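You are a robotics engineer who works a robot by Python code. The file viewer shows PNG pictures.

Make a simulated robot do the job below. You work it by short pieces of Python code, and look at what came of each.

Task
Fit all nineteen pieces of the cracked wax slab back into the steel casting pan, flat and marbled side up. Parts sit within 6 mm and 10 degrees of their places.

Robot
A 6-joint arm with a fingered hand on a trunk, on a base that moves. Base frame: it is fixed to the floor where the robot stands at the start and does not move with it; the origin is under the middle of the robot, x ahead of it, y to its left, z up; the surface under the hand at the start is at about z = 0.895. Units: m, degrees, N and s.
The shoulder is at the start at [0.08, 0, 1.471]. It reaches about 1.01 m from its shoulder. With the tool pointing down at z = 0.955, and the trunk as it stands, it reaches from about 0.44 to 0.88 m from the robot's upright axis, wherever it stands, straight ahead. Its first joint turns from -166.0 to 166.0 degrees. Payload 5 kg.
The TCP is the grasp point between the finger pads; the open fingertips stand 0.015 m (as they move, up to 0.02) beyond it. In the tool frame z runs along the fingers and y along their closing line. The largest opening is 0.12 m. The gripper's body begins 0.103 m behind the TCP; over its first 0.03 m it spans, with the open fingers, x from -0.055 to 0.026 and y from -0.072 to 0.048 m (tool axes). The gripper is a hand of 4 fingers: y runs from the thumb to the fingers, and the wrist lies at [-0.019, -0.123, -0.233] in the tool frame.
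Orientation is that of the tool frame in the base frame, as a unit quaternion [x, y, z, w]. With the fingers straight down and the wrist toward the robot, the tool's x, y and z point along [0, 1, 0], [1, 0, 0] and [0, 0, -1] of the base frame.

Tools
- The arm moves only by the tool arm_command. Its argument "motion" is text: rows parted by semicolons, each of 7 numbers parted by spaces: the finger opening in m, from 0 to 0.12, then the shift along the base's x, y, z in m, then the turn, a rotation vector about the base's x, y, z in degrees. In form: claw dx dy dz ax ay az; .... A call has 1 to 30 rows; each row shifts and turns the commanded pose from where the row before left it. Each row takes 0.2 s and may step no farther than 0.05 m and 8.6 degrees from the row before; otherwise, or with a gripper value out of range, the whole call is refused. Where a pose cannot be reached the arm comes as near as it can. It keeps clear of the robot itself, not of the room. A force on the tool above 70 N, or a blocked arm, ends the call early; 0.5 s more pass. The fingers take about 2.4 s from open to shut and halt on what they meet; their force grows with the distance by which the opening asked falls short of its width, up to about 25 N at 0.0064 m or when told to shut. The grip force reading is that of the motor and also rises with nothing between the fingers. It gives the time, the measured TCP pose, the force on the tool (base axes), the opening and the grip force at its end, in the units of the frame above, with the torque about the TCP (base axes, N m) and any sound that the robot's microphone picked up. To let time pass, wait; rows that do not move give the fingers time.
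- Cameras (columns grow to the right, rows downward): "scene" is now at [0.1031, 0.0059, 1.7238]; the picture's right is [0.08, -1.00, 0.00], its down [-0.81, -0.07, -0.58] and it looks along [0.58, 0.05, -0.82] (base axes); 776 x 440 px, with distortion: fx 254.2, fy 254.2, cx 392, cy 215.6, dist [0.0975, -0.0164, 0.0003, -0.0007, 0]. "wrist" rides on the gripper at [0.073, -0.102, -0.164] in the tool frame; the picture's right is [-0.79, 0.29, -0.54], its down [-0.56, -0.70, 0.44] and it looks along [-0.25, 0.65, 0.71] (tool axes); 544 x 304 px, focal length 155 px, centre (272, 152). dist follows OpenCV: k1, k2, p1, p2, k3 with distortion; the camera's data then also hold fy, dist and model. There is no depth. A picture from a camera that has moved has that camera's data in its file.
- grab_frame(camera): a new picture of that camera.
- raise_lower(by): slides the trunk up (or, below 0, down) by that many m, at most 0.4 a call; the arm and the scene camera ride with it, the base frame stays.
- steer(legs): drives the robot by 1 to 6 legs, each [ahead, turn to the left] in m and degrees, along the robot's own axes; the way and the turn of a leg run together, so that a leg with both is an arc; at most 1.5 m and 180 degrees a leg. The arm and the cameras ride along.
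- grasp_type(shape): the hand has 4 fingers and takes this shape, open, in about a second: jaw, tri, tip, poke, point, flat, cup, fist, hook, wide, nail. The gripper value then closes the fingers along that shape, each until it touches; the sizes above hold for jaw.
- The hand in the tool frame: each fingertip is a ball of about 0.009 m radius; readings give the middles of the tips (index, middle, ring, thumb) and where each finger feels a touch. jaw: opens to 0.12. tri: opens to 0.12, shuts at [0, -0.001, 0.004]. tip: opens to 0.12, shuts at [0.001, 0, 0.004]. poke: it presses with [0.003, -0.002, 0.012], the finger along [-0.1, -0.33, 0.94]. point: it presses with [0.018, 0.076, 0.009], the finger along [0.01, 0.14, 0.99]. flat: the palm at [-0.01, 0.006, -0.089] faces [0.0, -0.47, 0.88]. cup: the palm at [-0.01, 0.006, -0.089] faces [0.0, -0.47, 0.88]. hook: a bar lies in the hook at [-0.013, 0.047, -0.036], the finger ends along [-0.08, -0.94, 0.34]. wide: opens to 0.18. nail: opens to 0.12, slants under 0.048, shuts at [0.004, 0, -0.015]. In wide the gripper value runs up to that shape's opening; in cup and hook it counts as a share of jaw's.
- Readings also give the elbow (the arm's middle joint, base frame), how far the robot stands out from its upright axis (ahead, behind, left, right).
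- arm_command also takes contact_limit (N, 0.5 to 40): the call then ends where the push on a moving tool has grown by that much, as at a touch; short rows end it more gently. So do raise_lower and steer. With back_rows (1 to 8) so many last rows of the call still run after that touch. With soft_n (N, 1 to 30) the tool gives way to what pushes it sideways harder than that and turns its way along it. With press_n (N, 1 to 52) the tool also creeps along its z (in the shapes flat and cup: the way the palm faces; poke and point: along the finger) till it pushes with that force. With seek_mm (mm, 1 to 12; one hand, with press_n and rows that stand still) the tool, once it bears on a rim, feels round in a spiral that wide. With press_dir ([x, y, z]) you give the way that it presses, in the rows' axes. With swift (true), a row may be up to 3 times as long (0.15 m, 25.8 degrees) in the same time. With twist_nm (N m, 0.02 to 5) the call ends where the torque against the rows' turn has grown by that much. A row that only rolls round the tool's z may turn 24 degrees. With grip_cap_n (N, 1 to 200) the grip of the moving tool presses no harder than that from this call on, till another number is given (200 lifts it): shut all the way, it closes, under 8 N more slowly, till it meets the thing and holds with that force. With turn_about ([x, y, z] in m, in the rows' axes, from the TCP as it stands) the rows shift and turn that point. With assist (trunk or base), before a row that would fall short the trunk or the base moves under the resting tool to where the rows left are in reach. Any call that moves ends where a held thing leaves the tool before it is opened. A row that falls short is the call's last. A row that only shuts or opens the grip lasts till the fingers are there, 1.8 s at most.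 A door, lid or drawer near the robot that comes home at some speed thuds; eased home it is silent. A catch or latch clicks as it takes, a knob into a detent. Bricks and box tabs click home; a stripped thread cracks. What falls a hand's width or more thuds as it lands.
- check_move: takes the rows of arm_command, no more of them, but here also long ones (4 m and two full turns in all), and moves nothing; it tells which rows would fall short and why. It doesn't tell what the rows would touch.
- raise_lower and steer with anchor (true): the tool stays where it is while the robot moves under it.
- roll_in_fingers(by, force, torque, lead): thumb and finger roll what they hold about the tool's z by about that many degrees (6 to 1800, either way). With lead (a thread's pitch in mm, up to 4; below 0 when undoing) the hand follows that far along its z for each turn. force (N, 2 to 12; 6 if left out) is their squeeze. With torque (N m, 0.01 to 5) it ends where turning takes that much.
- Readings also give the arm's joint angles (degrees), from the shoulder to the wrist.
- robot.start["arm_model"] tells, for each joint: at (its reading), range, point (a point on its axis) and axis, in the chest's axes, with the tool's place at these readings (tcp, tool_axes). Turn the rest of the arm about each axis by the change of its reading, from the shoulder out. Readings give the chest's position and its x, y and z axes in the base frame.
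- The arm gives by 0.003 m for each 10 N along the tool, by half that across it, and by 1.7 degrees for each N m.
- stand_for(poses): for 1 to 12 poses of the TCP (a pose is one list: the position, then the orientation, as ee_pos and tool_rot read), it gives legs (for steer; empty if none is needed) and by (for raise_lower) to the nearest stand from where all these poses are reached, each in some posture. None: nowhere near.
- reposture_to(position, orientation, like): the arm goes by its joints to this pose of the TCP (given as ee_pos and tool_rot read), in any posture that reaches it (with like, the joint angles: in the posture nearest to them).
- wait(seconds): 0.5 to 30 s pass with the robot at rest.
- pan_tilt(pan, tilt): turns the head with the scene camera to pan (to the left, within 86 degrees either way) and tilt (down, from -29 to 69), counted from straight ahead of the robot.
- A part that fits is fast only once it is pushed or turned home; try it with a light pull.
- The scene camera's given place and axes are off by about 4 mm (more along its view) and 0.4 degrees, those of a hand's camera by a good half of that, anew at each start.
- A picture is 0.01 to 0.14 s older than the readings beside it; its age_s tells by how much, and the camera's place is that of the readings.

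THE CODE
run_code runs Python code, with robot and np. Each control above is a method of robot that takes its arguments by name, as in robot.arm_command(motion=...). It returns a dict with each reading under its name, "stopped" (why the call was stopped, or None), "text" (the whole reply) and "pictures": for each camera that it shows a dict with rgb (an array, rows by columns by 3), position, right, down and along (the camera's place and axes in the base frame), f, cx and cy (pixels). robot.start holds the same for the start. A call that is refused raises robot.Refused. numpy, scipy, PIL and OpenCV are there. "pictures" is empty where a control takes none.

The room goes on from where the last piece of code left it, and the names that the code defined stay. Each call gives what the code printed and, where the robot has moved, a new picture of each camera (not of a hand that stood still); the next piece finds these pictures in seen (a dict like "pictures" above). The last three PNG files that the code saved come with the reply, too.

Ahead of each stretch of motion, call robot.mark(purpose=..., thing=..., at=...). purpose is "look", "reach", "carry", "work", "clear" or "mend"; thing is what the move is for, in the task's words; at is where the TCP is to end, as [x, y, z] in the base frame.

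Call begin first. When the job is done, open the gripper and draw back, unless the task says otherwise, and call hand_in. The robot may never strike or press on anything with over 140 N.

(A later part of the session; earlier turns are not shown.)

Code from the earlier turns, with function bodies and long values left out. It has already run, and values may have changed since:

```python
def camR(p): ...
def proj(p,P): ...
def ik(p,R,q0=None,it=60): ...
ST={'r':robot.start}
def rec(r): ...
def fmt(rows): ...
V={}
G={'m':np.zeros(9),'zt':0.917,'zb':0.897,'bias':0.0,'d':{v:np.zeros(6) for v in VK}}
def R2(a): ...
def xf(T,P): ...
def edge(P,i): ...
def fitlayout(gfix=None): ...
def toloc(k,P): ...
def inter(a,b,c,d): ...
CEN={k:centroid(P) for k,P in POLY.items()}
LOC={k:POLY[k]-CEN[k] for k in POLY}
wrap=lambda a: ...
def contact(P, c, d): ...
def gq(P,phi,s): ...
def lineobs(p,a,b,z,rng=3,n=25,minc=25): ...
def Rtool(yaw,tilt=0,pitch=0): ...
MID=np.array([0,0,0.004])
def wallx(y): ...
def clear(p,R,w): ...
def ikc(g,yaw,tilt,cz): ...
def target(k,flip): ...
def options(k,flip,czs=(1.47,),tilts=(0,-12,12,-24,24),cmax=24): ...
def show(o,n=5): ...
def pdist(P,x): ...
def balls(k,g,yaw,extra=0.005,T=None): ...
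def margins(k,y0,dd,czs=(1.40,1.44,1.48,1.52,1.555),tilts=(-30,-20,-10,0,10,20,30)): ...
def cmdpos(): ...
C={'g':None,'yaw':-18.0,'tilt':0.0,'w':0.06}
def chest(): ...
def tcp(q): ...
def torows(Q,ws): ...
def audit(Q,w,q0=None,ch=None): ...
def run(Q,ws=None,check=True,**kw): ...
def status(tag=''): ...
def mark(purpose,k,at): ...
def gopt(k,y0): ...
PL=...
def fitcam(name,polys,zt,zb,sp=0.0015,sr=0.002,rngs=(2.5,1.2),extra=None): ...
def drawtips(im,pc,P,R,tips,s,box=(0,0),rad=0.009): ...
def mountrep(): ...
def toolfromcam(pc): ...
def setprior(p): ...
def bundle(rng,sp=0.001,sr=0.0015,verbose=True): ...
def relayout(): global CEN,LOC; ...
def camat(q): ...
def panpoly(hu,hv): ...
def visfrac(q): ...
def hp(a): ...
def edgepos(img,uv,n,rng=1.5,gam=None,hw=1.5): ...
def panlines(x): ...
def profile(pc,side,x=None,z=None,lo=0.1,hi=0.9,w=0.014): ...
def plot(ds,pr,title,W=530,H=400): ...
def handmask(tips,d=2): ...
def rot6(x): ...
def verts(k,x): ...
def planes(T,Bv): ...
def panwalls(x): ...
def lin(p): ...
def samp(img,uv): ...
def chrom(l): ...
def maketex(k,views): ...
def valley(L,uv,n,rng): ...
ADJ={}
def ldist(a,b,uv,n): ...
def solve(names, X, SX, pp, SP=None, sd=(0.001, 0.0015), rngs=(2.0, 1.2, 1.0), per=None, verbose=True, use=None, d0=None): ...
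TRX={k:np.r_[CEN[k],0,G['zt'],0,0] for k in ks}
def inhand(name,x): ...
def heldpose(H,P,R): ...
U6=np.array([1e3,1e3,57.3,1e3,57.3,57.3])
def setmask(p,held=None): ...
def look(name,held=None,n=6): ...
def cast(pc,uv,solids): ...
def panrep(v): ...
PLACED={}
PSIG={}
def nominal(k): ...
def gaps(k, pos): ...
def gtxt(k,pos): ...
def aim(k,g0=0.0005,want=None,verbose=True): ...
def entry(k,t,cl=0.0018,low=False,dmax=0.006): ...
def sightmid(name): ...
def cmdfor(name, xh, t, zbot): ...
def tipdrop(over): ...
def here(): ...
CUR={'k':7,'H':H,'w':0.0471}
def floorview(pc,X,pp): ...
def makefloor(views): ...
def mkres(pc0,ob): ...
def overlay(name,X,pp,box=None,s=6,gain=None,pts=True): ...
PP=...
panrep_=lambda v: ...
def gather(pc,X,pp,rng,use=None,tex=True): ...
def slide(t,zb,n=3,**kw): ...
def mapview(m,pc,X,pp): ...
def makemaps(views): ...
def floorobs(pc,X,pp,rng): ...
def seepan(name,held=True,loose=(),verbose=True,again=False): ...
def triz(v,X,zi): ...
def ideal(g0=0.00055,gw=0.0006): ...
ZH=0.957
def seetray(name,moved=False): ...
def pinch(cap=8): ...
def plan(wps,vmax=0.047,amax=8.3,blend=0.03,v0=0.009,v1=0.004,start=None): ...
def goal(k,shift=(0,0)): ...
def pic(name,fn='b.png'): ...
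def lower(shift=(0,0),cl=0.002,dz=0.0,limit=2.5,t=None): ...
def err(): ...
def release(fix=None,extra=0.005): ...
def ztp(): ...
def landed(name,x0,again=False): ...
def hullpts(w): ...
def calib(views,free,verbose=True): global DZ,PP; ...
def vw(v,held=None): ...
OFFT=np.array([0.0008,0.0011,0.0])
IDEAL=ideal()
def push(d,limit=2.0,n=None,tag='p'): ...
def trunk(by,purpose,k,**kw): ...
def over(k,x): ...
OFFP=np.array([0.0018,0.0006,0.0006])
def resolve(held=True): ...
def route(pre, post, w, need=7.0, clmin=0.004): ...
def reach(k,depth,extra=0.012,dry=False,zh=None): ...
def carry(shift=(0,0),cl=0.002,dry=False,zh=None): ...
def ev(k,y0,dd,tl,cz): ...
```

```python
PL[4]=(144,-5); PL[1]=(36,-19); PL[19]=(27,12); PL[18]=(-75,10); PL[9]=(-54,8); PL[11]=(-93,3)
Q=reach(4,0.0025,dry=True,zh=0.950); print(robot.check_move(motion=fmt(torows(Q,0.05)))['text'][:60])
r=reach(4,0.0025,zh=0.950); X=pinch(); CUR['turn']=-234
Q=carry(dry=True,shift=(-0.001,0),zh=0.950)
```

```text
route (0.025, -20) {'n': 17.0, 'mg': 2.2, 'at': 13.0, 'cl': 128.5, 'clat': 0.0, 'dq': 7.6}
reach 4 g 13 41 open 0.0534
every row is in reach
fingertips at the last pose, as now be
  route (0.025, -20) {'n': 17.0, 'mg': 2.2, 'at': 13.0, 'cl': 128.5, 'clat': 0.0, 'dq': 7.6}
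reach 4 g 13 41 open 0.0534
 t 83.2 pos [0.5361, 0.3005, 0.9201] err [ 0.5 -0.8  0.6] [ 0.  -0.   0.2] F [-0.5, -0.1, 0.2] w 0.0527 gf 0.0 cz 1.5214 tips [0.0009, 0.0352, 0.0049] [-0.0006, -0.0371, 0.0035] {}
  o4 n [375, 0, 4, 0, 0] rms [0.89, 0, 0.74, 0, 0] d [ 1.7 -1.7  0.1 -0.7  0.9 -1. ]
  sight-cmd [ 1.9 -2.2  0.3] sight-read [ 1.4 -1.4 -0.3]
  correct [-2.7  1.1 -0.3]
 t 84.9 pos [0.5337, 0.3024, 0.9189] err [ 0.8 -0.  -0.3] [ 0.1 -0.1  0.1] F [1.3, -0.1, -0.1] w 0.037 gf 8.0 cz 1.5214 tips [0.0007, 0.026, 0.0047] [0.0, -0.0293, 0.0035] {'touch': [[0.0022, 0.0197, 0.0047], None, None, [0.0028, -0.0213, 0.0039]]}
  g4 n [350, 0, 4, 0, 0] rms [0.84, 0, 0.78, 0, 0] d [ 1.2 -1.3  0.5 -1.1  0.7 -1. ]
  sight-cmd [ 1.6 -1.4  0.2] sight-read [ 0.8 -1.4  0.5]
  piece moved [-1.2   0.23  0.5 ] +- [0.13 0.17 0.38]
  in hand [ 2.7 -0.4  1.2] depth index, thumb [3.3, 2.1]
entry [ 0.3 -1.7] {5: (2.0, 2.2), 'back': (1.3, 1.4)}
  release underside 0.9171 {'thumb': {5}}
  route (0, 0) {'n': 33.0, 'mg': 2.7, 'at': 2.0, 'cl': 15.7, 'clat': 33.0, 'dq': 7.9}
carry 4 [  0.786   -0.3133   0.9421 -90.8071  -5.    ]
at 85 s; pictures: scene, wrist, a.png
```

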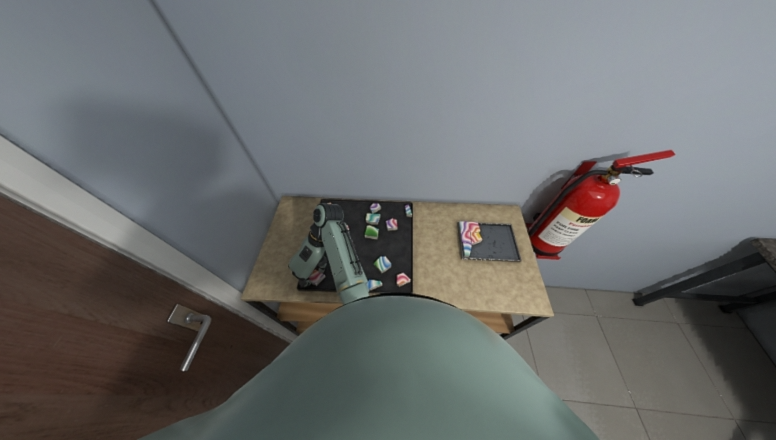

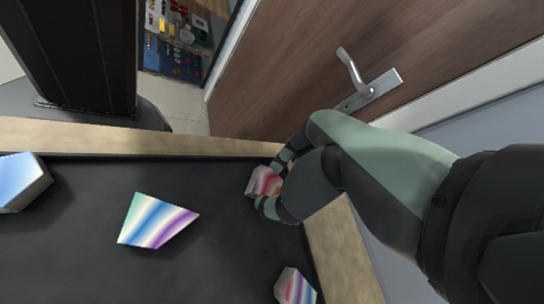

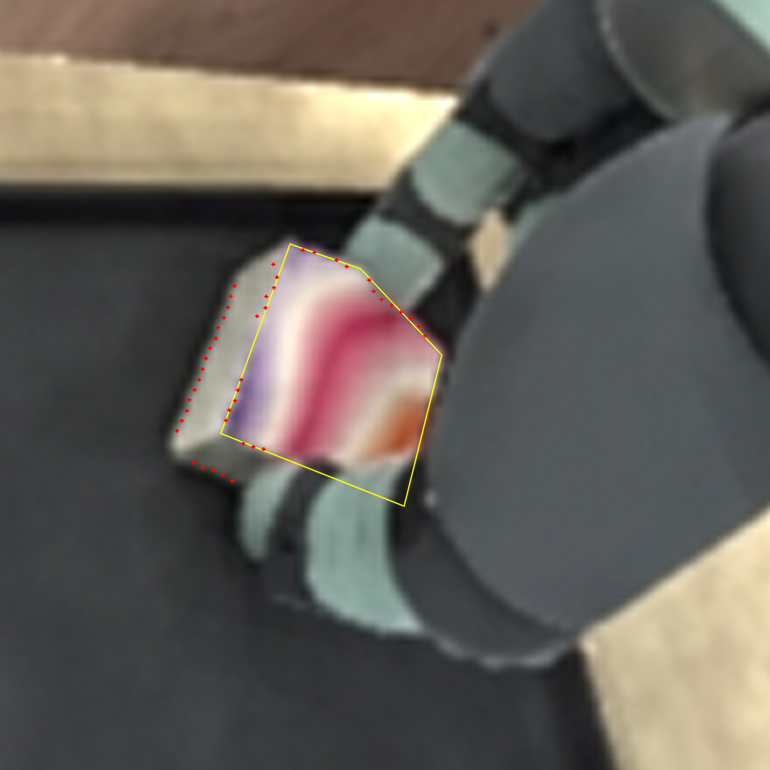

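```python
def run(Q,ws=None,check=True,**kw):
    ws=np.broadcast_to(C['w'] if ws is None else ws,(len(Q)-1,)); rows=torows(Q,ws)
    if check:
        a=audit(Q,float(ws.max()))
        if a['cl']<0: raise RuntimeError('too near the wall %s'%a)
    n=len(rows); cuts=[0,n] if n<=30 else [0,max(3,n-30),n]
    for i,j in zip(cuts[:-1],cuts[1:]):
        part=rows[i:j]
        if check:
            c=robot.check_move(motion=fmt(part))
            if 'every row is in reach' not in c['text']: print('CHECK:',c['text']); raise RuntimeError('falls short')
        r=rec(robot.arm_command(motion=fmt(part),**kw)); e=Q[j]
        C.update(g=e[:3].copy(),yaw=float(e[3]),tilt=float(e[4]),w=float(ws[j-1]))
        if r['stopped']:
            print('STOPPED',r['stopped'],r['force'],r.get('touch')); C['g']=cmdpos()+Rtool(C['yaw'],C['tilt'])@MID; break
    return r
OFFP=np.array([0.0005,0.0,0.0006])
X=carry(shift=(-0.001,0),zh=0.950); print(ST['r']['stands out'])
```

```text
entry [ 0.3 -1.7] {5: (2.0, 2.2), 'back': (1.3, 1.4)}
  release underside 0.9171 {'thumb': {5}}
  route (0, 0) {'n': 33.0, 'mg': 2.7, 'at': 2.0, 'cl': 17.0, 'clat': 33.0, 'dq': 7.9}
carry 4 [  0.7847  -0.3139   0.9421 -90.8071  -5.    ]
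 t 92.4 pos [0.7854, -0.316, 0.9463] err [ 0.4 -2.1  0.2] [ 0.3 -0.1 -0.1] F [0.0, -0.3, 0.3] w 0.037 gf 8.1 cz 1.5214 tips [-0.0006, 0.0266, 0.0044] [0.0, -0.0293, 0.0035] {'touch': [[0.0017, 0.0199, 0.005], None, None, [0.0019, -0.0211, 0.0029]]}
  c4 n [76, 90, 4, 187, 9] rms [1.35, 0.65, 1.2, 0.54, 2.85] d [-0.8  1.3 -0.6 -0.2  2.1  1.4]
  moved {7: [-0.5, -0.1, -0.1], 5: [0.2, 0.0, -0.4], 15: [0.1, 0.3, 0.1]}
  slip [ 0.38  0.25 -0.01 -0.07  0.17  0.03] tilt [0.4 0. ] under 0.9263
  gaps {5: (1.6, 2.0), 'back': (1.4, 1.5)}
  sight-cmd [-0.8  0.1 -0.3] sight-read [-1.2  2.2 -0.5]
[0.783, 0.296, 0.338, 0.373]
at 92 s; pictures: scene, wrist, b.png
```

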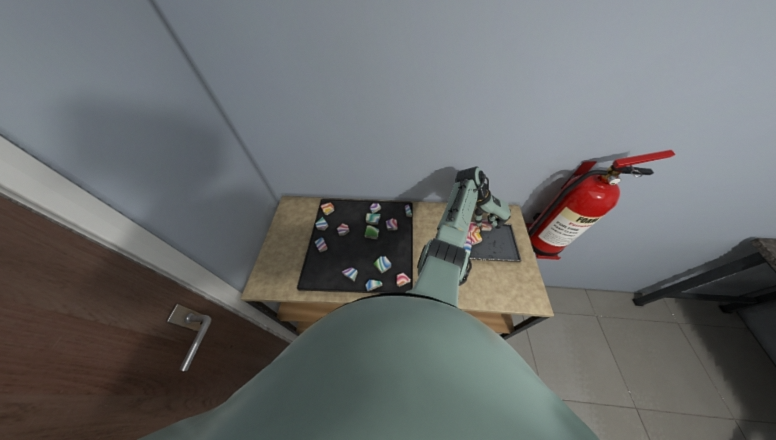

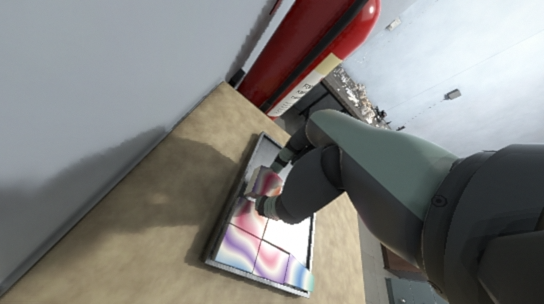

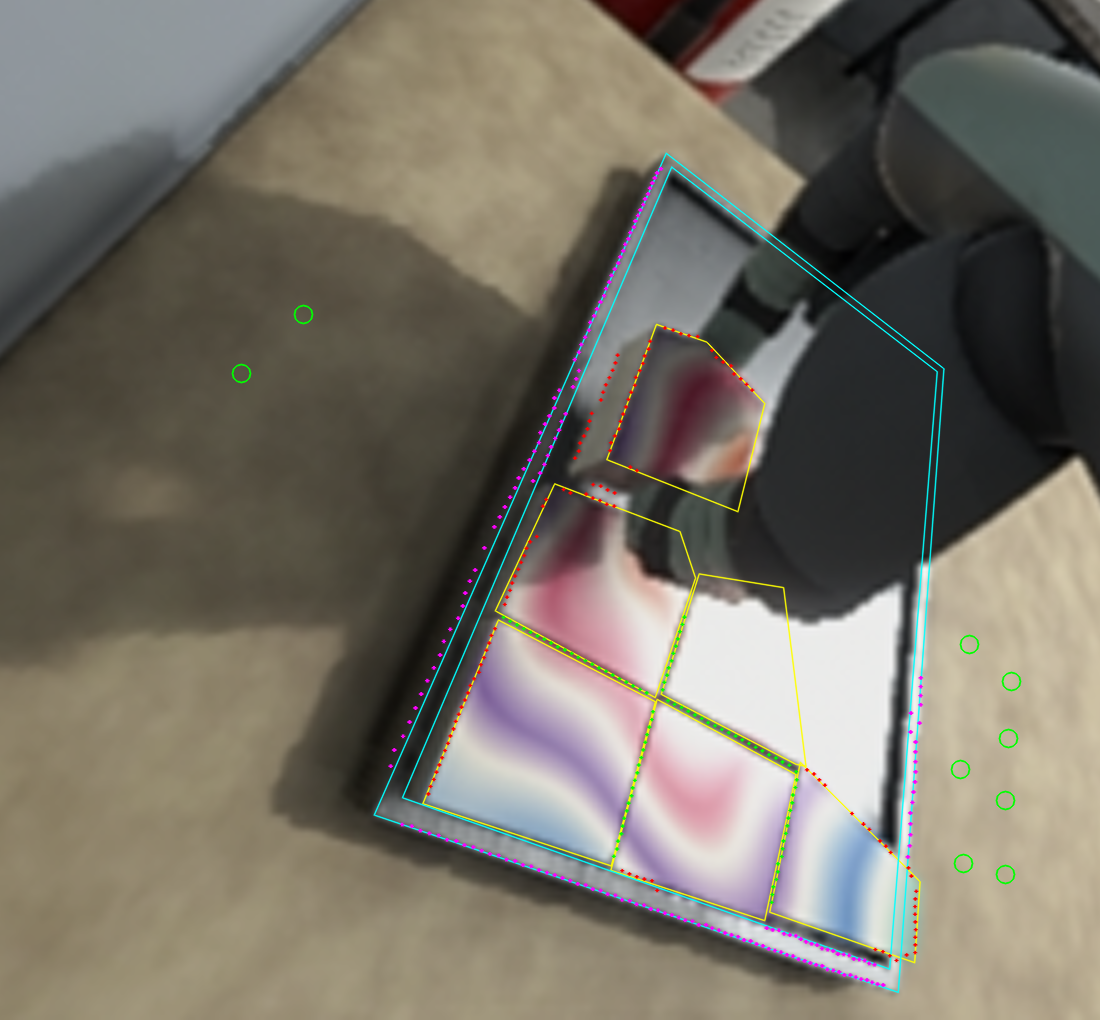

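```python
X=lower(shift=(-0.0012,0.0002)); resolve()
```

```text
entry [ 0.4 -2.1] {5: (2.0, 2.5), 'back': (1.4, 1.6)}
  underside 0.9169 {'thumb': {5}} gaps at goal {5: (-0.2, 0.3), 'back': (1.7, 1.9)}
STOPPED stopped in row 4: the force on the tool changed by as much as was asked; the commanded pose now lies on the row's line, as far along as the tool got [0.1, 0.1, 0.6] [[0.0025, 0.02, 0.0053], None, None, [0.0017, -0.0229, 0.0049]]
 t 93.7 pos [0.7851, -0.3149, 0.9365] err [-0.4  0.4  0.4] [ 0.3 -0.1 -0.1] F [0.1, 0.1, 0.6] w 0.0369 gf 8.3 cz 1.5214 tips [-0.0006, 0.0266, 0.0044] [0.0, -0.0293, 0.0035] {'touch': [[0.0025, 0.02, 0.0053], None, None, [0.0017, -0.0229, 0.0049]], 'stopped in row 4': "the force on the tool changed by as much as was asked; the commanded pose now lies on the row's line, as far along as the tool got"}
  s4 n [83, 90, 5, 192, 10] rms [2.04, 0.84, 1.31, 0.46, 2.81] d [-0.8  0.8  0.5 -0.7  2.1  1. ]
  moved {5: [0.6, 0.1, -0.8], 15: [-0.0, 0.2, 0.3], 17: [-0.7, -0.4, 0.1]}
  slip [ 0.16  0.09  0.19 -0.03  0.18  0.01] tilt [ 0.5 -0. ] under 0.9176
  gaps {5: (1.9, 3.0), 'back': (1.3, 1.5)}
  sight-cmd [-1.2  0.8  1. ] sight-read [-0.9  0.4  0.5]
  to go x,y,turn,z [-0.5  2.2 -0.1 -0.7]
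  pushed by contact {5: [-1.3, -0.0, 0.9]}
at 94 s; pictures: scene, wrist, b.png
```

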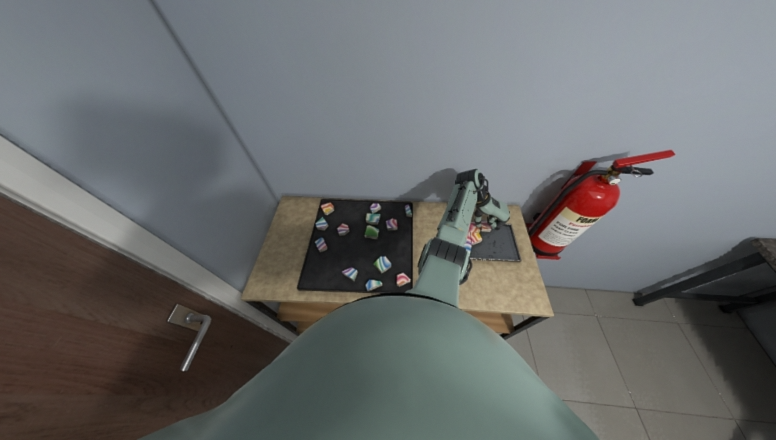

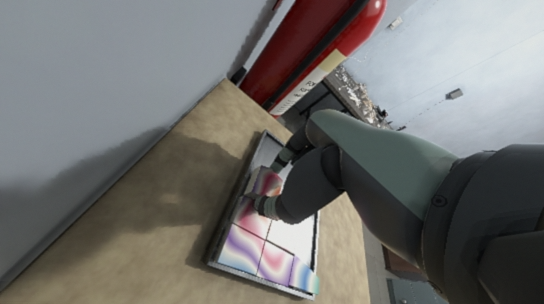

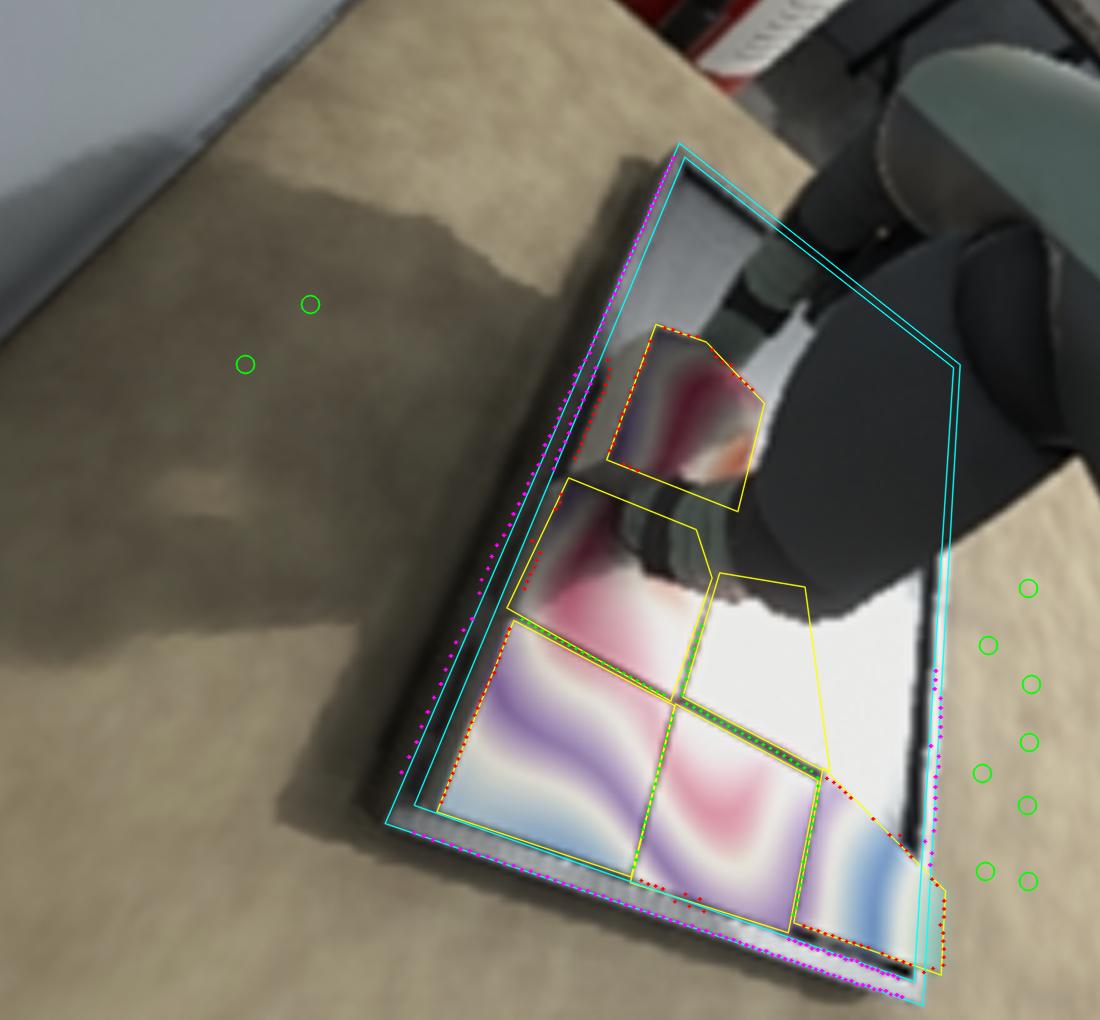

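```python
NAIL={'index':0.0118,'thumb':0.0122}
def _m0(pc0,ob):
    E_,CR,TX,PE=ob; kk=sorted({x[0] for x in E_}|{x[0] for x in CR}|{x[2] for x in CR}); off=dict(zip(kk,np.r_[0,np.cumsum([2*len(LOC[k]) for k in kk])]))
    ix=lambda k,i,lev=0:off[k]+lev*len(LOC[k])+i%len(LOC[k]); A=lambda L,j:np.array([x[j] for x in L])
    if E_: ea=np.array([ix(x[0],x[1],x[2]) for x in E_]); eb=np.array([ix(x[0],x[1]+1,x[2]) for x in E_]); eu,en,ew=A(E_,3),A(E_,4),A(E_,5)
    if CR: ci=np.array([[ix(x[0],x[1]),ix(x[0],x[1]+1),ix(x[2],x[3]),ix(x[2],x[3]+1)] for x in CR]); cu,cn=A(CR,4),A(CR,5)
    if PE: pa=np.array([(4 if x[0]=='ot' else 0)+x[1] for x in PE]); pb=np.array([(4 if x[0]=='ot' else 0)+(x[1]+1)%4 for x in PE]); pu,pn,pw=A(PE,2),A(PE,3),A(PE,4)
    CI=chrom(pc0['lin']) if TX else None; TB=[]
    for k,Y,c0,w in TX:
        x,y=(Y[:,:2]/0.02).T; one=np.ones_like(x); Bm=[(c0*b[:,None]).ravel() for b in (one,x,y,x*x,x*y,y*y)]+[(np.eye(2)[c]*one[:,None]).ravel() for c in (0,1)]
        TB.append(np.linalg.qr(np.array(Bm).T)[0])
    wt={}
    def f(pc,X,pp):
        r=[np.zeros(0)]*4
        if kk: U=proj(pc,np.vstack([np.vstack(verts(k,X[k])) for k in kk]))
        if E_: r[0]=(ldist(U[ea],U[eb],eu,en)-G['bias'])*ew/0.2
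        if CR: r[1]=(ldist(U[ci[:,0]],U[ci[:,1]],cu,cn)+ldist(U[ci[:,2]],U[ci[:,3]],cu,cn))/2*0.6/0.2
        if TX:
            t=[]
            for (k,Y,c0,w),Qb in zip(TX,TB):
                c=samp(CI,proj(pc,Y@rot6(X[k]).T+np.array(X[k])[[0,1,3]])).ravel(); e=c-Qb@(Qb.T@c)
                if k not in wt: wt[k]=w/0.035*min(1,0.16/(e.std()/(c.std()+1e-9)+1e-9))
                t.append(e*wt[k])
            r[2]=np.concatenate(t)
        if PE:
            L=panlines(pp); Y=np.vstack([L['it'],L['ot']]); Rc=camR(pc); Nn=np.cross(Y[pa]-pc['position'],Y[pb]-pc['position'])@Rc.T; Nn/=np.linalg.norm(Nn[:,:2],axis=1)[:,None]; Nn*=np.sign((Nn[:,:2]*pn).sum(1))[:,None]
            r[3]=(Nn[:,0]*(pu[:,0]-pc['cx'])+Nn[:,1]*(pu[:,1]-pc['cy'])+Nn[:,2]*pc['f'])*pw/0.2
        return r
    return f
_g2=gather
def gather(pc,X,pp,rng,use=None,tex=True):
    E_,CR,TX,PE,FO=_g2(pc,X,pp,rng,use,tex); T2=[]; L=pc['lin']
    for k,Y,c0,w in TX:
        c=samp(L,proj(pc,Y@rot6(X[k]).T+np.array(X[k])[[0,1,3]])); ratio=chrom(c).std()/c0.std()
        if ratio>0.55: T2.append((k,Y,c0,w))
    return E_,CR,T2,PE,FO
for j in PLACED: PLACED[j]=V['r12']['X'][j].copy(); PSIG[j]=np.array([0.0004,0.0004,0.008,0,0,0])
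PSIG[15]*=2
X=seepan('c4',again=True); X=seepan('s4',again=True); err()
for k in PLACED: print(k,gtxt(k,PLACED))
```

```text
c4 n [70, 89, 2, 187, 9] rms [1.17, 0.48, 0.32, 0.6, 2.86] d [-0.7  1.3 -0.3 -0.1  2.1  1.5]
  moved {7: [-0.4, -0.1, 0.1], 5: [-0.2, -0.3, 0.0], 15: [-0.3, -0.1, -0.1]}
  slip [ 0.13 -0.23 -0.42 -0.02  0.19 -0.38] tilt [ 0.6 -0.4] under 0.9266
  gaps {5: (1.7, 1.7), 'back': (1.2, 1.2)}
  sight-cmd [-0.6  0.2 -0. ] sight-read [-1.   2.2 -0.3]
  s4 n [75, 90, 3, 194, 10] rms [1.74, 0.44, 0.41, 0.49, 2.82] d [-0.9  0.8  0.6 -0.6  1.9  1.1]
  moved {12: [-0.3, 0.0, 0.1]}
  slip [ 0.08 -0.27 -0.28 -0.01  0.14 -0.41] tilt [ 0.5 -0.4] under 0.9176
  gaps {5: (2.3, 2.4), 'back': (1.4, 1.5)}
  sight-cmd [-1.2  0.9  1. ] sight-read [-0.9  0.4  0.6]
  to go x,y,turn,z [-0.5  2.4  0.1 -0.8]
7 {5: (1.2, 1.6), 15: (0.5, 0.8), 'left': (-0.1, 0.7), 'back': (0.6, 0.7)}
5 {7: (1.6, 1.2), 17: (1.0, 0.6), 'back': (1.0, -0.4)}
15 {7: (0.8, 0.5), 17: (1.9, 0.9), 12: (0.9, 0.3), 'left': (0.4, 0.9)}
17 {5: (0.6, 1.0), 15: (0.9, 1.9)}
12 {15: (0.3, 0.9), 'left': (2.5, 3.0), 'front': (2.5, 2.5)}
at 94 s; pictures: none, as the robot has not moved
```

```python
X=push((-0.5,3.0,0,0.9)); resolve()
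for k in (7,5): print(k,gtxt(k,PLACED))
```

```text
STOPPED stopped in row 1: the force on the tool changed by as much as was asked; the commanded pose now lies on the row's line, as far along as the tool got [0.8, -0.4, 0.3] [[0.0021, 0.0202, 0.0051], None, None, [0.0024, -0.0223, 0.0052]]
 t 94.5 pos [0.7852, -0.3149, 0.9364] err [-0.2  0.2  0.3] [ 0.3 -0.1 -0.1] F [0.8, -0.4, 0.3] w 0.0369 gf 8.0 cz 1.5214 tips [-0.0006, 0.0266, 0.0044] [0.0, -0.0293, 0.0035] {'touch': [[0.0021, 0.0202, 0.0051], None, None, [0.0024, -0.0223, 0.0052]], 'stopped in row 1': "the force on the tool changed by as much as was asked; the commanded pose now lies on the row's line, as far along as the tool got"}
  p4 n [85, 92, 3, 194, 10] rms [1.73, 0.43, 0.4, 0.51, 2.62] d [-1.1  0.8  0.7 -1.1  1.3  1.4]
  moved {5: [-0.1, -0.0, -0.3], 17: [-0.3, 0.0, 0.1]}
  slip [ 0.04 -0.18 -0.21 -0.01  0.24 -0.35] tilt [ 0.6 -0.6] under 0.9177
  gaps {5: (2.3, 2.6), 'back': (1.5, 1.5)}
  sight-cmd [-1.3  0.7  1.1] sight-read [-1.1  0.4  0.8]
  to go x,y,turn,z [-0.5  2.4  0.2 -0.9]
7 {5: (1.2, 1.8), 15: (0.4, 0.7), 'left': (-0.1, 0.7), 'back': (0.8, 0.8)}
5 {7: (1.8, 1.2), 17: (1.3, 0.6), 'back': (1.3, -0.3)}
at 94 s; pictures: scene, wrist, b.png
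```

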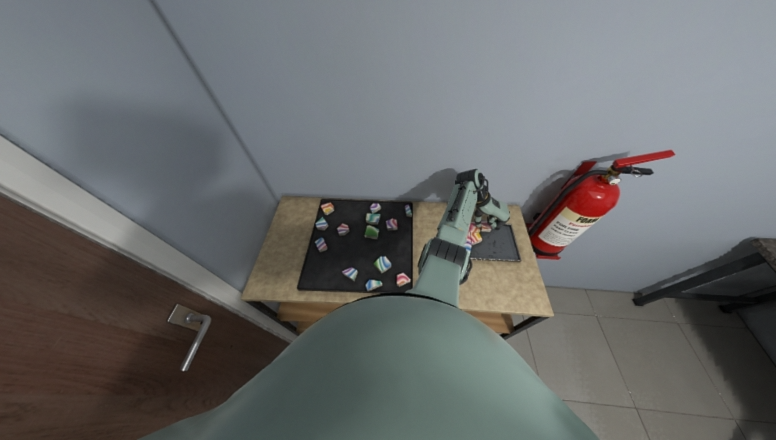

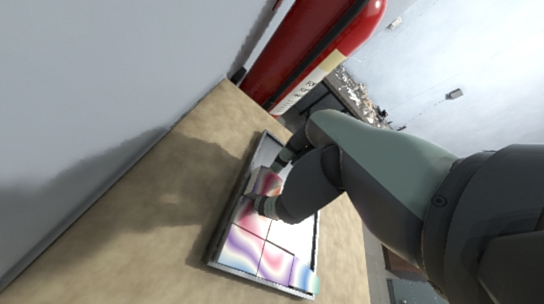

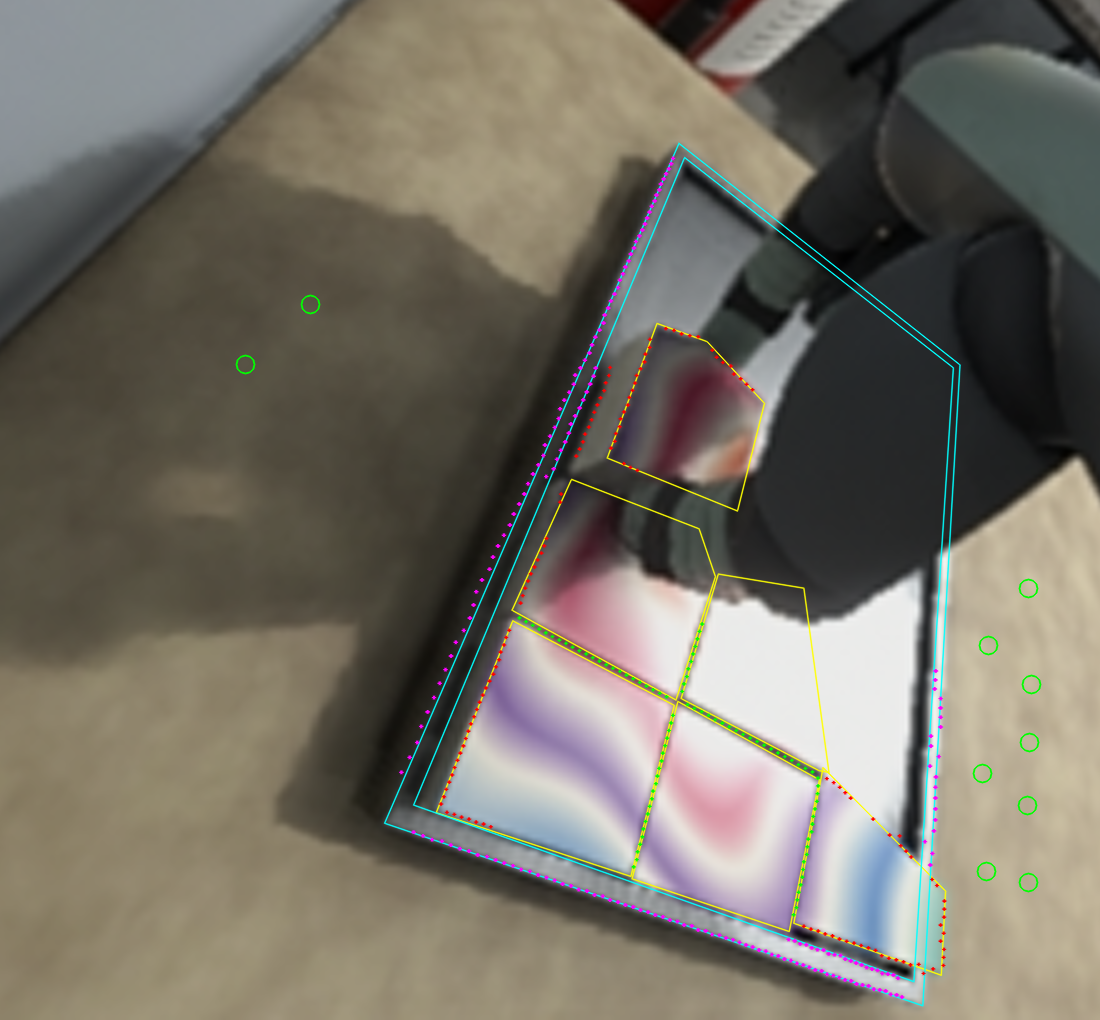

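```python
def push(d,limit=None,tag='p'):
    k=CUR['k']; CUR['H']=inhand(CUR['view'],CUR['x']); h=here(); h1=h.copy(); h1[2]+=max(0,d[3])*1e-3; c=h.copy(); c[:2]+=np.array(d[:2])*1e-3; c[3]+=d[2]; c[2]+=d[3]*1e-3; n=max(2,int(np.ceil(np.linalg.norm(d[:2])/1.5)))
    Q=h1+(c-h1)*np.linspace(0,1,n+1)[:,None]
    if d[3]>0: Q=np.vstack([h,Q])
    mark('work',k,tcp(c)[0]); r=run(Q,**({'contact_limit':limit} if limit else {})); status(); nm='%s%d'%(tag,k)
    for j in PLACED:
        if (j,k) in ADJ: PSIG[j]=np.maximum(PSIG[j],[0.001,0.001,0.015,0,0,0])
    X=seepan(nm,loose=[j for j in PLACED if any((j,i) in ADJ and (i,k) in ADJ for i in PLACED)]); pic(nm); err(); return X
X=push((-0.5,2.8,0,0.9),tag='q'); resolve()
for k in (7,5): print(k,gtxt(k,PLACED))
```

```text
t 95.4 pos [0.7849, -0.3124, 0.9363] err [-0.  -0.1 -0.7] [ 0.2 -0.1 -0.1] F [-0.9, -1.7, 3.4] w 0.0364 gf 8.3 cz 1.5214 tips [-0.0006, 0.0266, 0.0044] [0.0003, -0.0283, 0.0026] {'touch': [[0.0018, 0.0202, 0.0048], None, None, [0.0019, -0.0243, 0.0058]]}
  q4 n [65, 88, 1, 190, 10] rms [1.02, 0.32, 0.69, 0.54, 2.48] d [-0.7  1.   0.4  0.1 -0.2  0.3]
  moved {7: [-0.1, -0.5, 0.1], 5: [-0.1, 0.7, -0.2]}
  slip [-0.01 -0.32 -0.1   0.    0.17 -0.33] tilt [ 0.7 -0.8] under 0.9176
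  gaps {5: (0.0, 0.4), 'back': (1.3, 1.3)}
  sight-cmd [-0.7  1.   0. ] sight-read [-0.7  1.   0.7]
  to go x,y,turn,z [-0.6 -0.5  0.2 -0.7]
7 {5: (-0.1, 0.7), 15: (0.3, 0.6), 'left': (0.4, 1.2), 'back': (0.9, 1.0)}
5 {7: (0.7, -0.1), 17: (1.4, 0.6), 'back': (1.4, -0.3)}
at 95 s; pictures: scene, wrist, b.png
```

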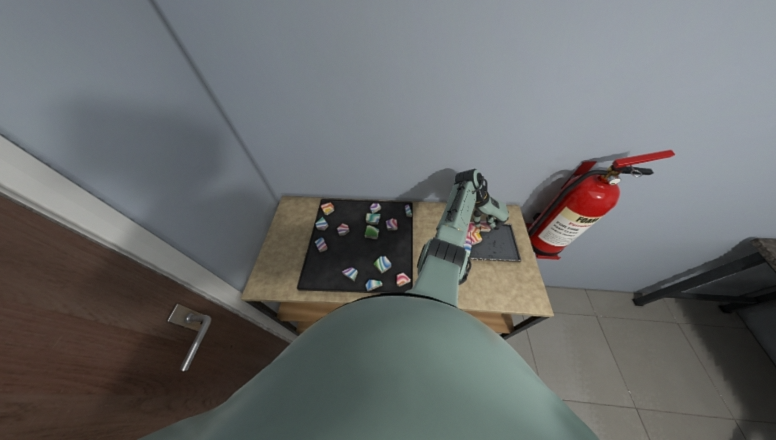

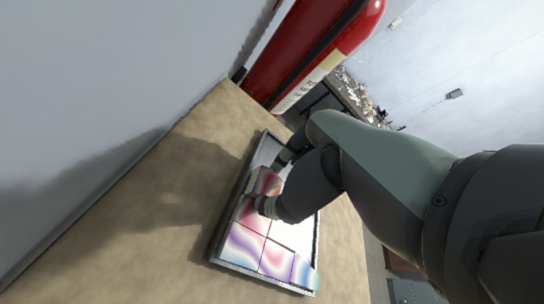

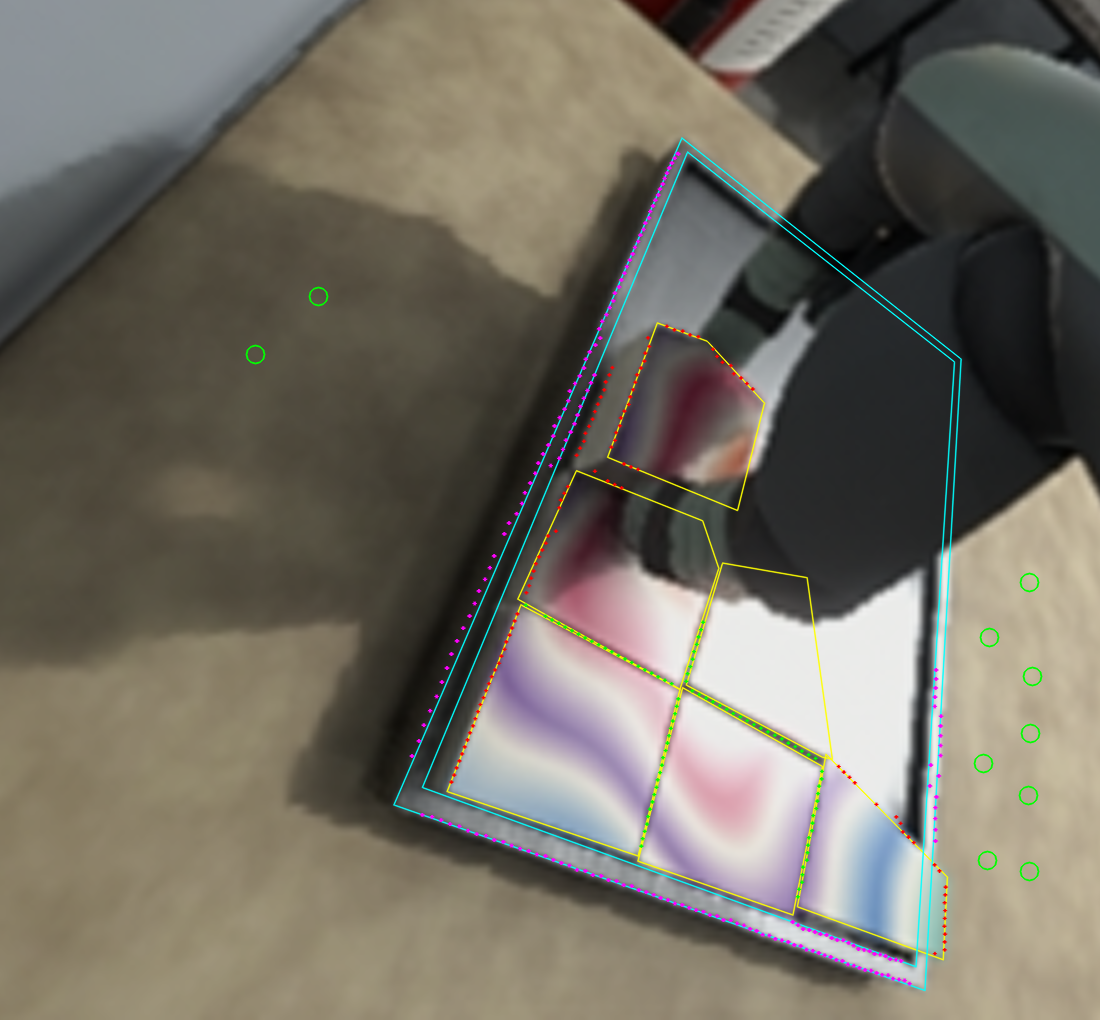

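```python
import inspect
print(CUR.keys())
status()
```

```text
dict_keys(['k', 'g', 'w', 'depth', 'H', 'x', 'view', 'tray', 'turn', 't', 'e', 'low', 'zb'])
 t 95.4 pos [0.7849, -0.3124, 0.9363] err [-0.  -0.1 -0.7] [ 0.2 -0.1 -0.1] F [-0.9, -1.7, 3.4] w 0.0364 gf 8.3 cz 1.5214 tips [-0.0006, 0.0266, 0.0044] [0.0003, -0.0283, 0.0026] {'touch': [[0.0018, 0.0202, 0.0048], None, None, [0.0019, -0.0243, 0.0058]]}
at 95 s; pictures: none, as the robot has not moved
```

```python
X=release(fix=(-0.4,-0.3,0,1.4))
```

```text
 t 97.4 pos [0.7865, -0.3123, 0.9382] err [ 2.   0.3 -0.2] [ 0.2 -0.1 -0.1] F [-0.3, -0.3, 0.0] w 0.0459 gf 0.1 cz 1.5214 tips [-0.0004, 0.0326, 0.0052] [-0.0002, -0.0327, 0.0029] {'mean force': [0.28, 0.21, -0.18]}
  r4 n [80, 86, 2, 178, 9] rms [1.11, 0.39, 0.51, 0.48, 2.94] d [-1.   1.1 -0.4 -0.1  0.4  1. ]
  moved {5: [-0.1, 0.4, 0.3]}
  sight-cmd [ 0.   1.2 -0.4] sight-read [-2.   0.8 -0.2]
  landed 4 shift [0.9 0.3 0.4] free fit dz,tilt [-0.4  1.9  0.1] +- [1.1 1.3 1. ] gaps {5: (0.5, 0.9), 'back': (0.7, 1.0)} off nominal [0.3 1.5] 0.3
at 97 s; pictures: scene, wrist, b.png
```

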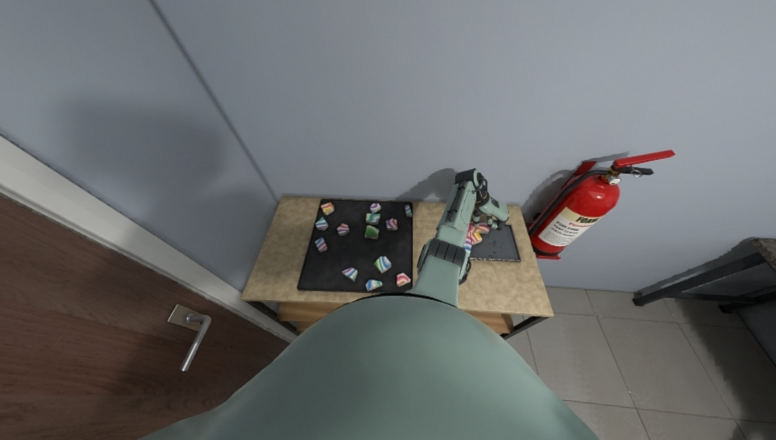

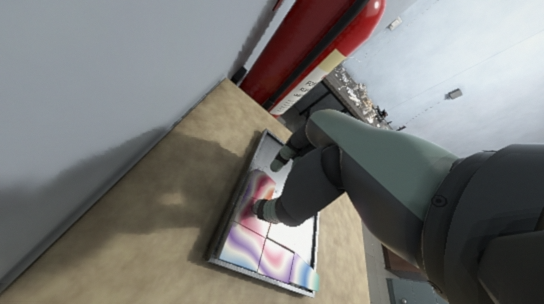

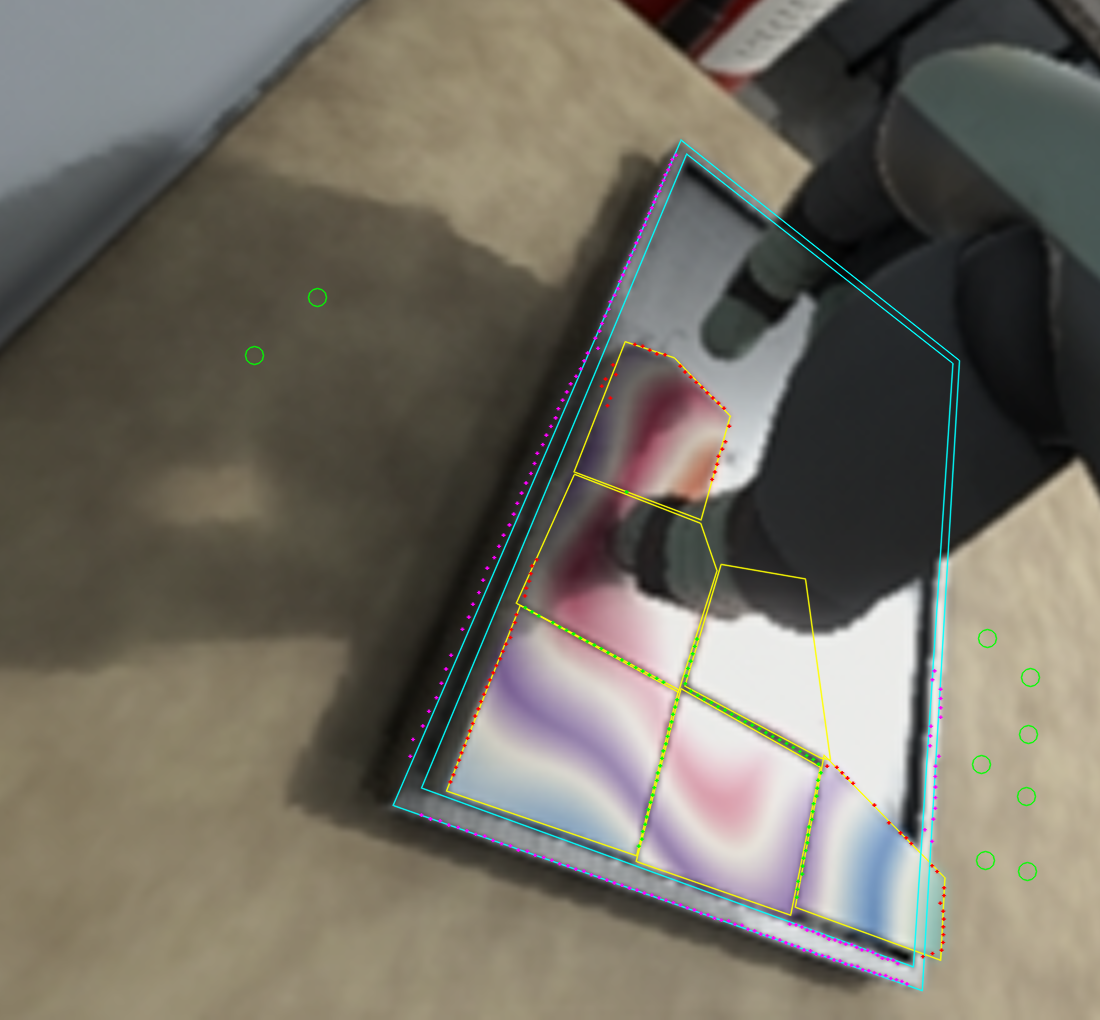

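```python
print(PL[1], gopt(1,PL[1][0]))
print({k:(x[:2].round(4).tolist(),round(np.degrees(x[2]))) for k,x in TRX.items()})
print(ev(1,36,-122,-19,chest()[2]))
Q=reach(1,0.002,dry=True); print(Q.round(3))
print(gtxt(1,{**PLACED,1:IDEAL[1]}))
for k in PLACED: print(k,((PLACED[k][:3]-IDEAL[k])*U6[:3]).round(1),gtxt(k,PLACED))
```

```text
(36, -19) {'phi': 36, 's': np.float64(-0.002), 'ang': np.float64(13.399210766160733), 'off': np.float64(0.00010153300129044085), 'vd': np.float64(0.012918777766662384), 'c': array([ 0.00109271, -0.00167824]), 'w': np.float64(0.04044103249636766), 'e': (6, 3), 'cost': np.float64(13.551510268096395)}
{1: ([0.833, 0.3271], 0), 2: ([0.7524, 0.332], 0), 3: ([0.6609, 0.3123], 0), 6: ([0.7342, 0.2425], 0), 8: ([0.5552, 0.1801], 0), 9: ([0.8517, 0.1295], 0), 10: ([0.796, 0.1318], 0), 11: ([0.7301, 0.1278], 0), 13: ([0.5991, 0.0705], 0), 14: ([0.5206, 0.0967], 0), 16: ([0.7733, 0.0513], 0), 18: ([0.8476, -0.0116], 0), 19: ([0.547, -0.0038], 0)}
25/33 12/20 cl 6 29
  route (0, 0) {'n': 21.0, 'mg': 18.8, 'at': 0.0, 'cl': 5.5, 'clat': 20.0, 'dq': 5.8}
reach 1 g 13 40 open 0.0524
[[ 7.8400e-01 -3.1300e-01  9.3400e-01 -9.0759e+01 -5.0000e+00]
 [ 7.8400e-01 -3.1200e-01  9.4800e-01 -9.0599e+01 -5.0180e+00]
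 [ 7.8600e-01 -2.9300e-01  9.5700e-01 -8.6777e+01 -5.4400e+00]
 [ 7.8800e-01 -2.6200e-01  9.5700e-01 -8.0798e+01 -6.1000e+00]
 [ 7.9100e-01 -2.2400e-01  9.5700e-01 -7.3182e+01 -6.9410e+00]
 [ 7.9400e-01 -1.8400e-01  9.5700e-01 -6.5252e+01 -7.8170e+00]
 [ 7.9800e-01 -1.4400e-01  9.5700e-01 -5.7321e+01 -8.6930e+00]
 [ 8.0100e-01 -1.0400e-01  9.5700e-01 -4.9391e+01 -9.5690e+00]
 [ 8.0400e-01 -6.4000e-02  9.5700e-01 -4.1461e+01 -1.0445e+01]
 [ 8.0700e-01 -2.4000e-02  9.5700e-01 -3.3530e+01 -1.1321e+01]
 [ 8.1000e-01  1.6000e-02  9.5700e-01 -2.5600e+01 -1.2197e+01]
 [ 8.1300e-01  5.6000e-02  9.5700e-01 -1.7670e+01 -1.3072e+01]
 [ 8.1700e-01  9.6000e-02  9.5700e-01 -9.7390e+00 -1.3948e+01]
 [ 8.2000e-01  1.3600e-01  9.5700e-01 -1.8090e+00 -1.4824e+01]
 [ 8.2300e-01  1.7600e-01  9.5700e-01  6.1220e+00 -1.5700e+01]
 [ 8.2600e-01  2.1600e-01  9.5700e-01  1.4052e+01 -1.6576e+01]
 [ 8.2900e-01  2.5500e-01  9.5700e-01  2.1755e+01 -1.7427e+01]
 [ 8.3200e-01  2.8700e-01  9.5700e-01  2.8269e+01 -1.8146e+01]
 [ 8.3400e-01  3.1400e-01  9.5600e-01  3.3486e+01 -1.8722e+01]
 [ 8.3500e-01  3.2600e-01  9.3800e-01  3.5915e+01 -1.8991e+01]
 [ 8.3500e-01  3.2600e-01  9.2400e-01  3.6000e+01 -1.9000e+01]
 [ 8.3500e-01  3.2600e-01  9.1600e-01  3.6000e+01 -1.9000e+01]]
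{5: (1.0, 1.3), 17: (0.1, -0.8), 4: (0.6, 0.1)}
7 [-0.4 -0.3  0.5] {5: (-0.5, -0.0), 15: (0.3, 0.6), 'left': (0.5, 1.3), 'back': (0.9, 1.0)}
5 [-1.000e-01  7.000e-01 -3.611e+02] {7: (-0.0, -0.5), 17: (1.3, 0.7), 4: (0.9, 0.5), 'back': (1.4, -0.2)}
15 [-2.000e-01 -1.000e-01 -3.597e+02] {7: (0.6, 0.3), 17: (2.0, 0.9), 12: (0.9, 0.5), 'left': (0.4, 0.9)}
17 [-0.5 -1.1  1.4] {5: (0.7, 1.3), 15: (0.9, 2.0)}
12 [-0.3 -2.1  0.3] {15: (0.5, 0.9), 'left': (2.6, 2.9), 'front': (2.4, 2.3)}
4 [-0.3  0.6  0.1] {5: (0.5, 0.9), 'back': (0.7, 1.0)}
at 97 s; pictures: none, as the robot has not moved
```

```python
NAIL['thumb']=0.0128
r=reach(1,0.0018); X=pinch()
```

```text
route (0, 0) {'n': 21.0, 'mg': 18.8, 'at': 0.0, 'cl': 5.5, 'clat': 20.0, 'dq': 5.8}
reach 1 g 13 40 open 0.0524
 t 102.1 pos [0.8352, 0.3284, 0.9199] err [ 1.1  0.9 -0.1] [-0.1  0.3 -0.1] F [0.2, -0.6, 1.2] w 0.0511 gf 0.0 cz 1.5214 tips [0.0003, 0.0348, 0.0051] [-0.0001, -0.036, 0.0034] {}
  o1 n [345, 0, 2, 0, 0] rms [0.77, 0, 0.81, 0, 0] d [-0.3 -0.5 -0.5 -0.8 -3.7 -2.2]
  sight-cmd [ 0.6 -0.5  0.1] sight-read [-0.5 -1.4  0.2]
  correct [-1.4 -0.6 -0.1]
 t 103.8 pos [0.8338, 0.3268, 0.9202] err [ 1.1 -0.1  0.2] [-0.1  0.3 -0.1] F [-0.9, 0.8, 0.2] w 0.0358 gf 8.3 cz 1.5214 tips [0.0013, 0.0257, 0.0045] [0.0006, -0.0276, 0.0023] {'touch': [[0.0016, 0.0203, 0.0042], None, None, [0.001, -0.0201, 0.0032]]}
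  g1 n [344, 0, 2, 0, 0] rms [0.85, 0, 0.95, 0, 0] d [-0.3 -0.3 -0.9 -1.5 -1.6 -1.8]
  sight-cmd [ 0.4 -0.8 -0.4] sight-read [-0.7 -0.7 -0.7]
  piece moved [-0.46  0.53  0.51] +- [0.18 0.17 0.45]
  in hand [1.9 0.4 0.9] depth index, thumb [3.2, 0.9]
at 104 s; pictures: scene, wrist, a.png
```

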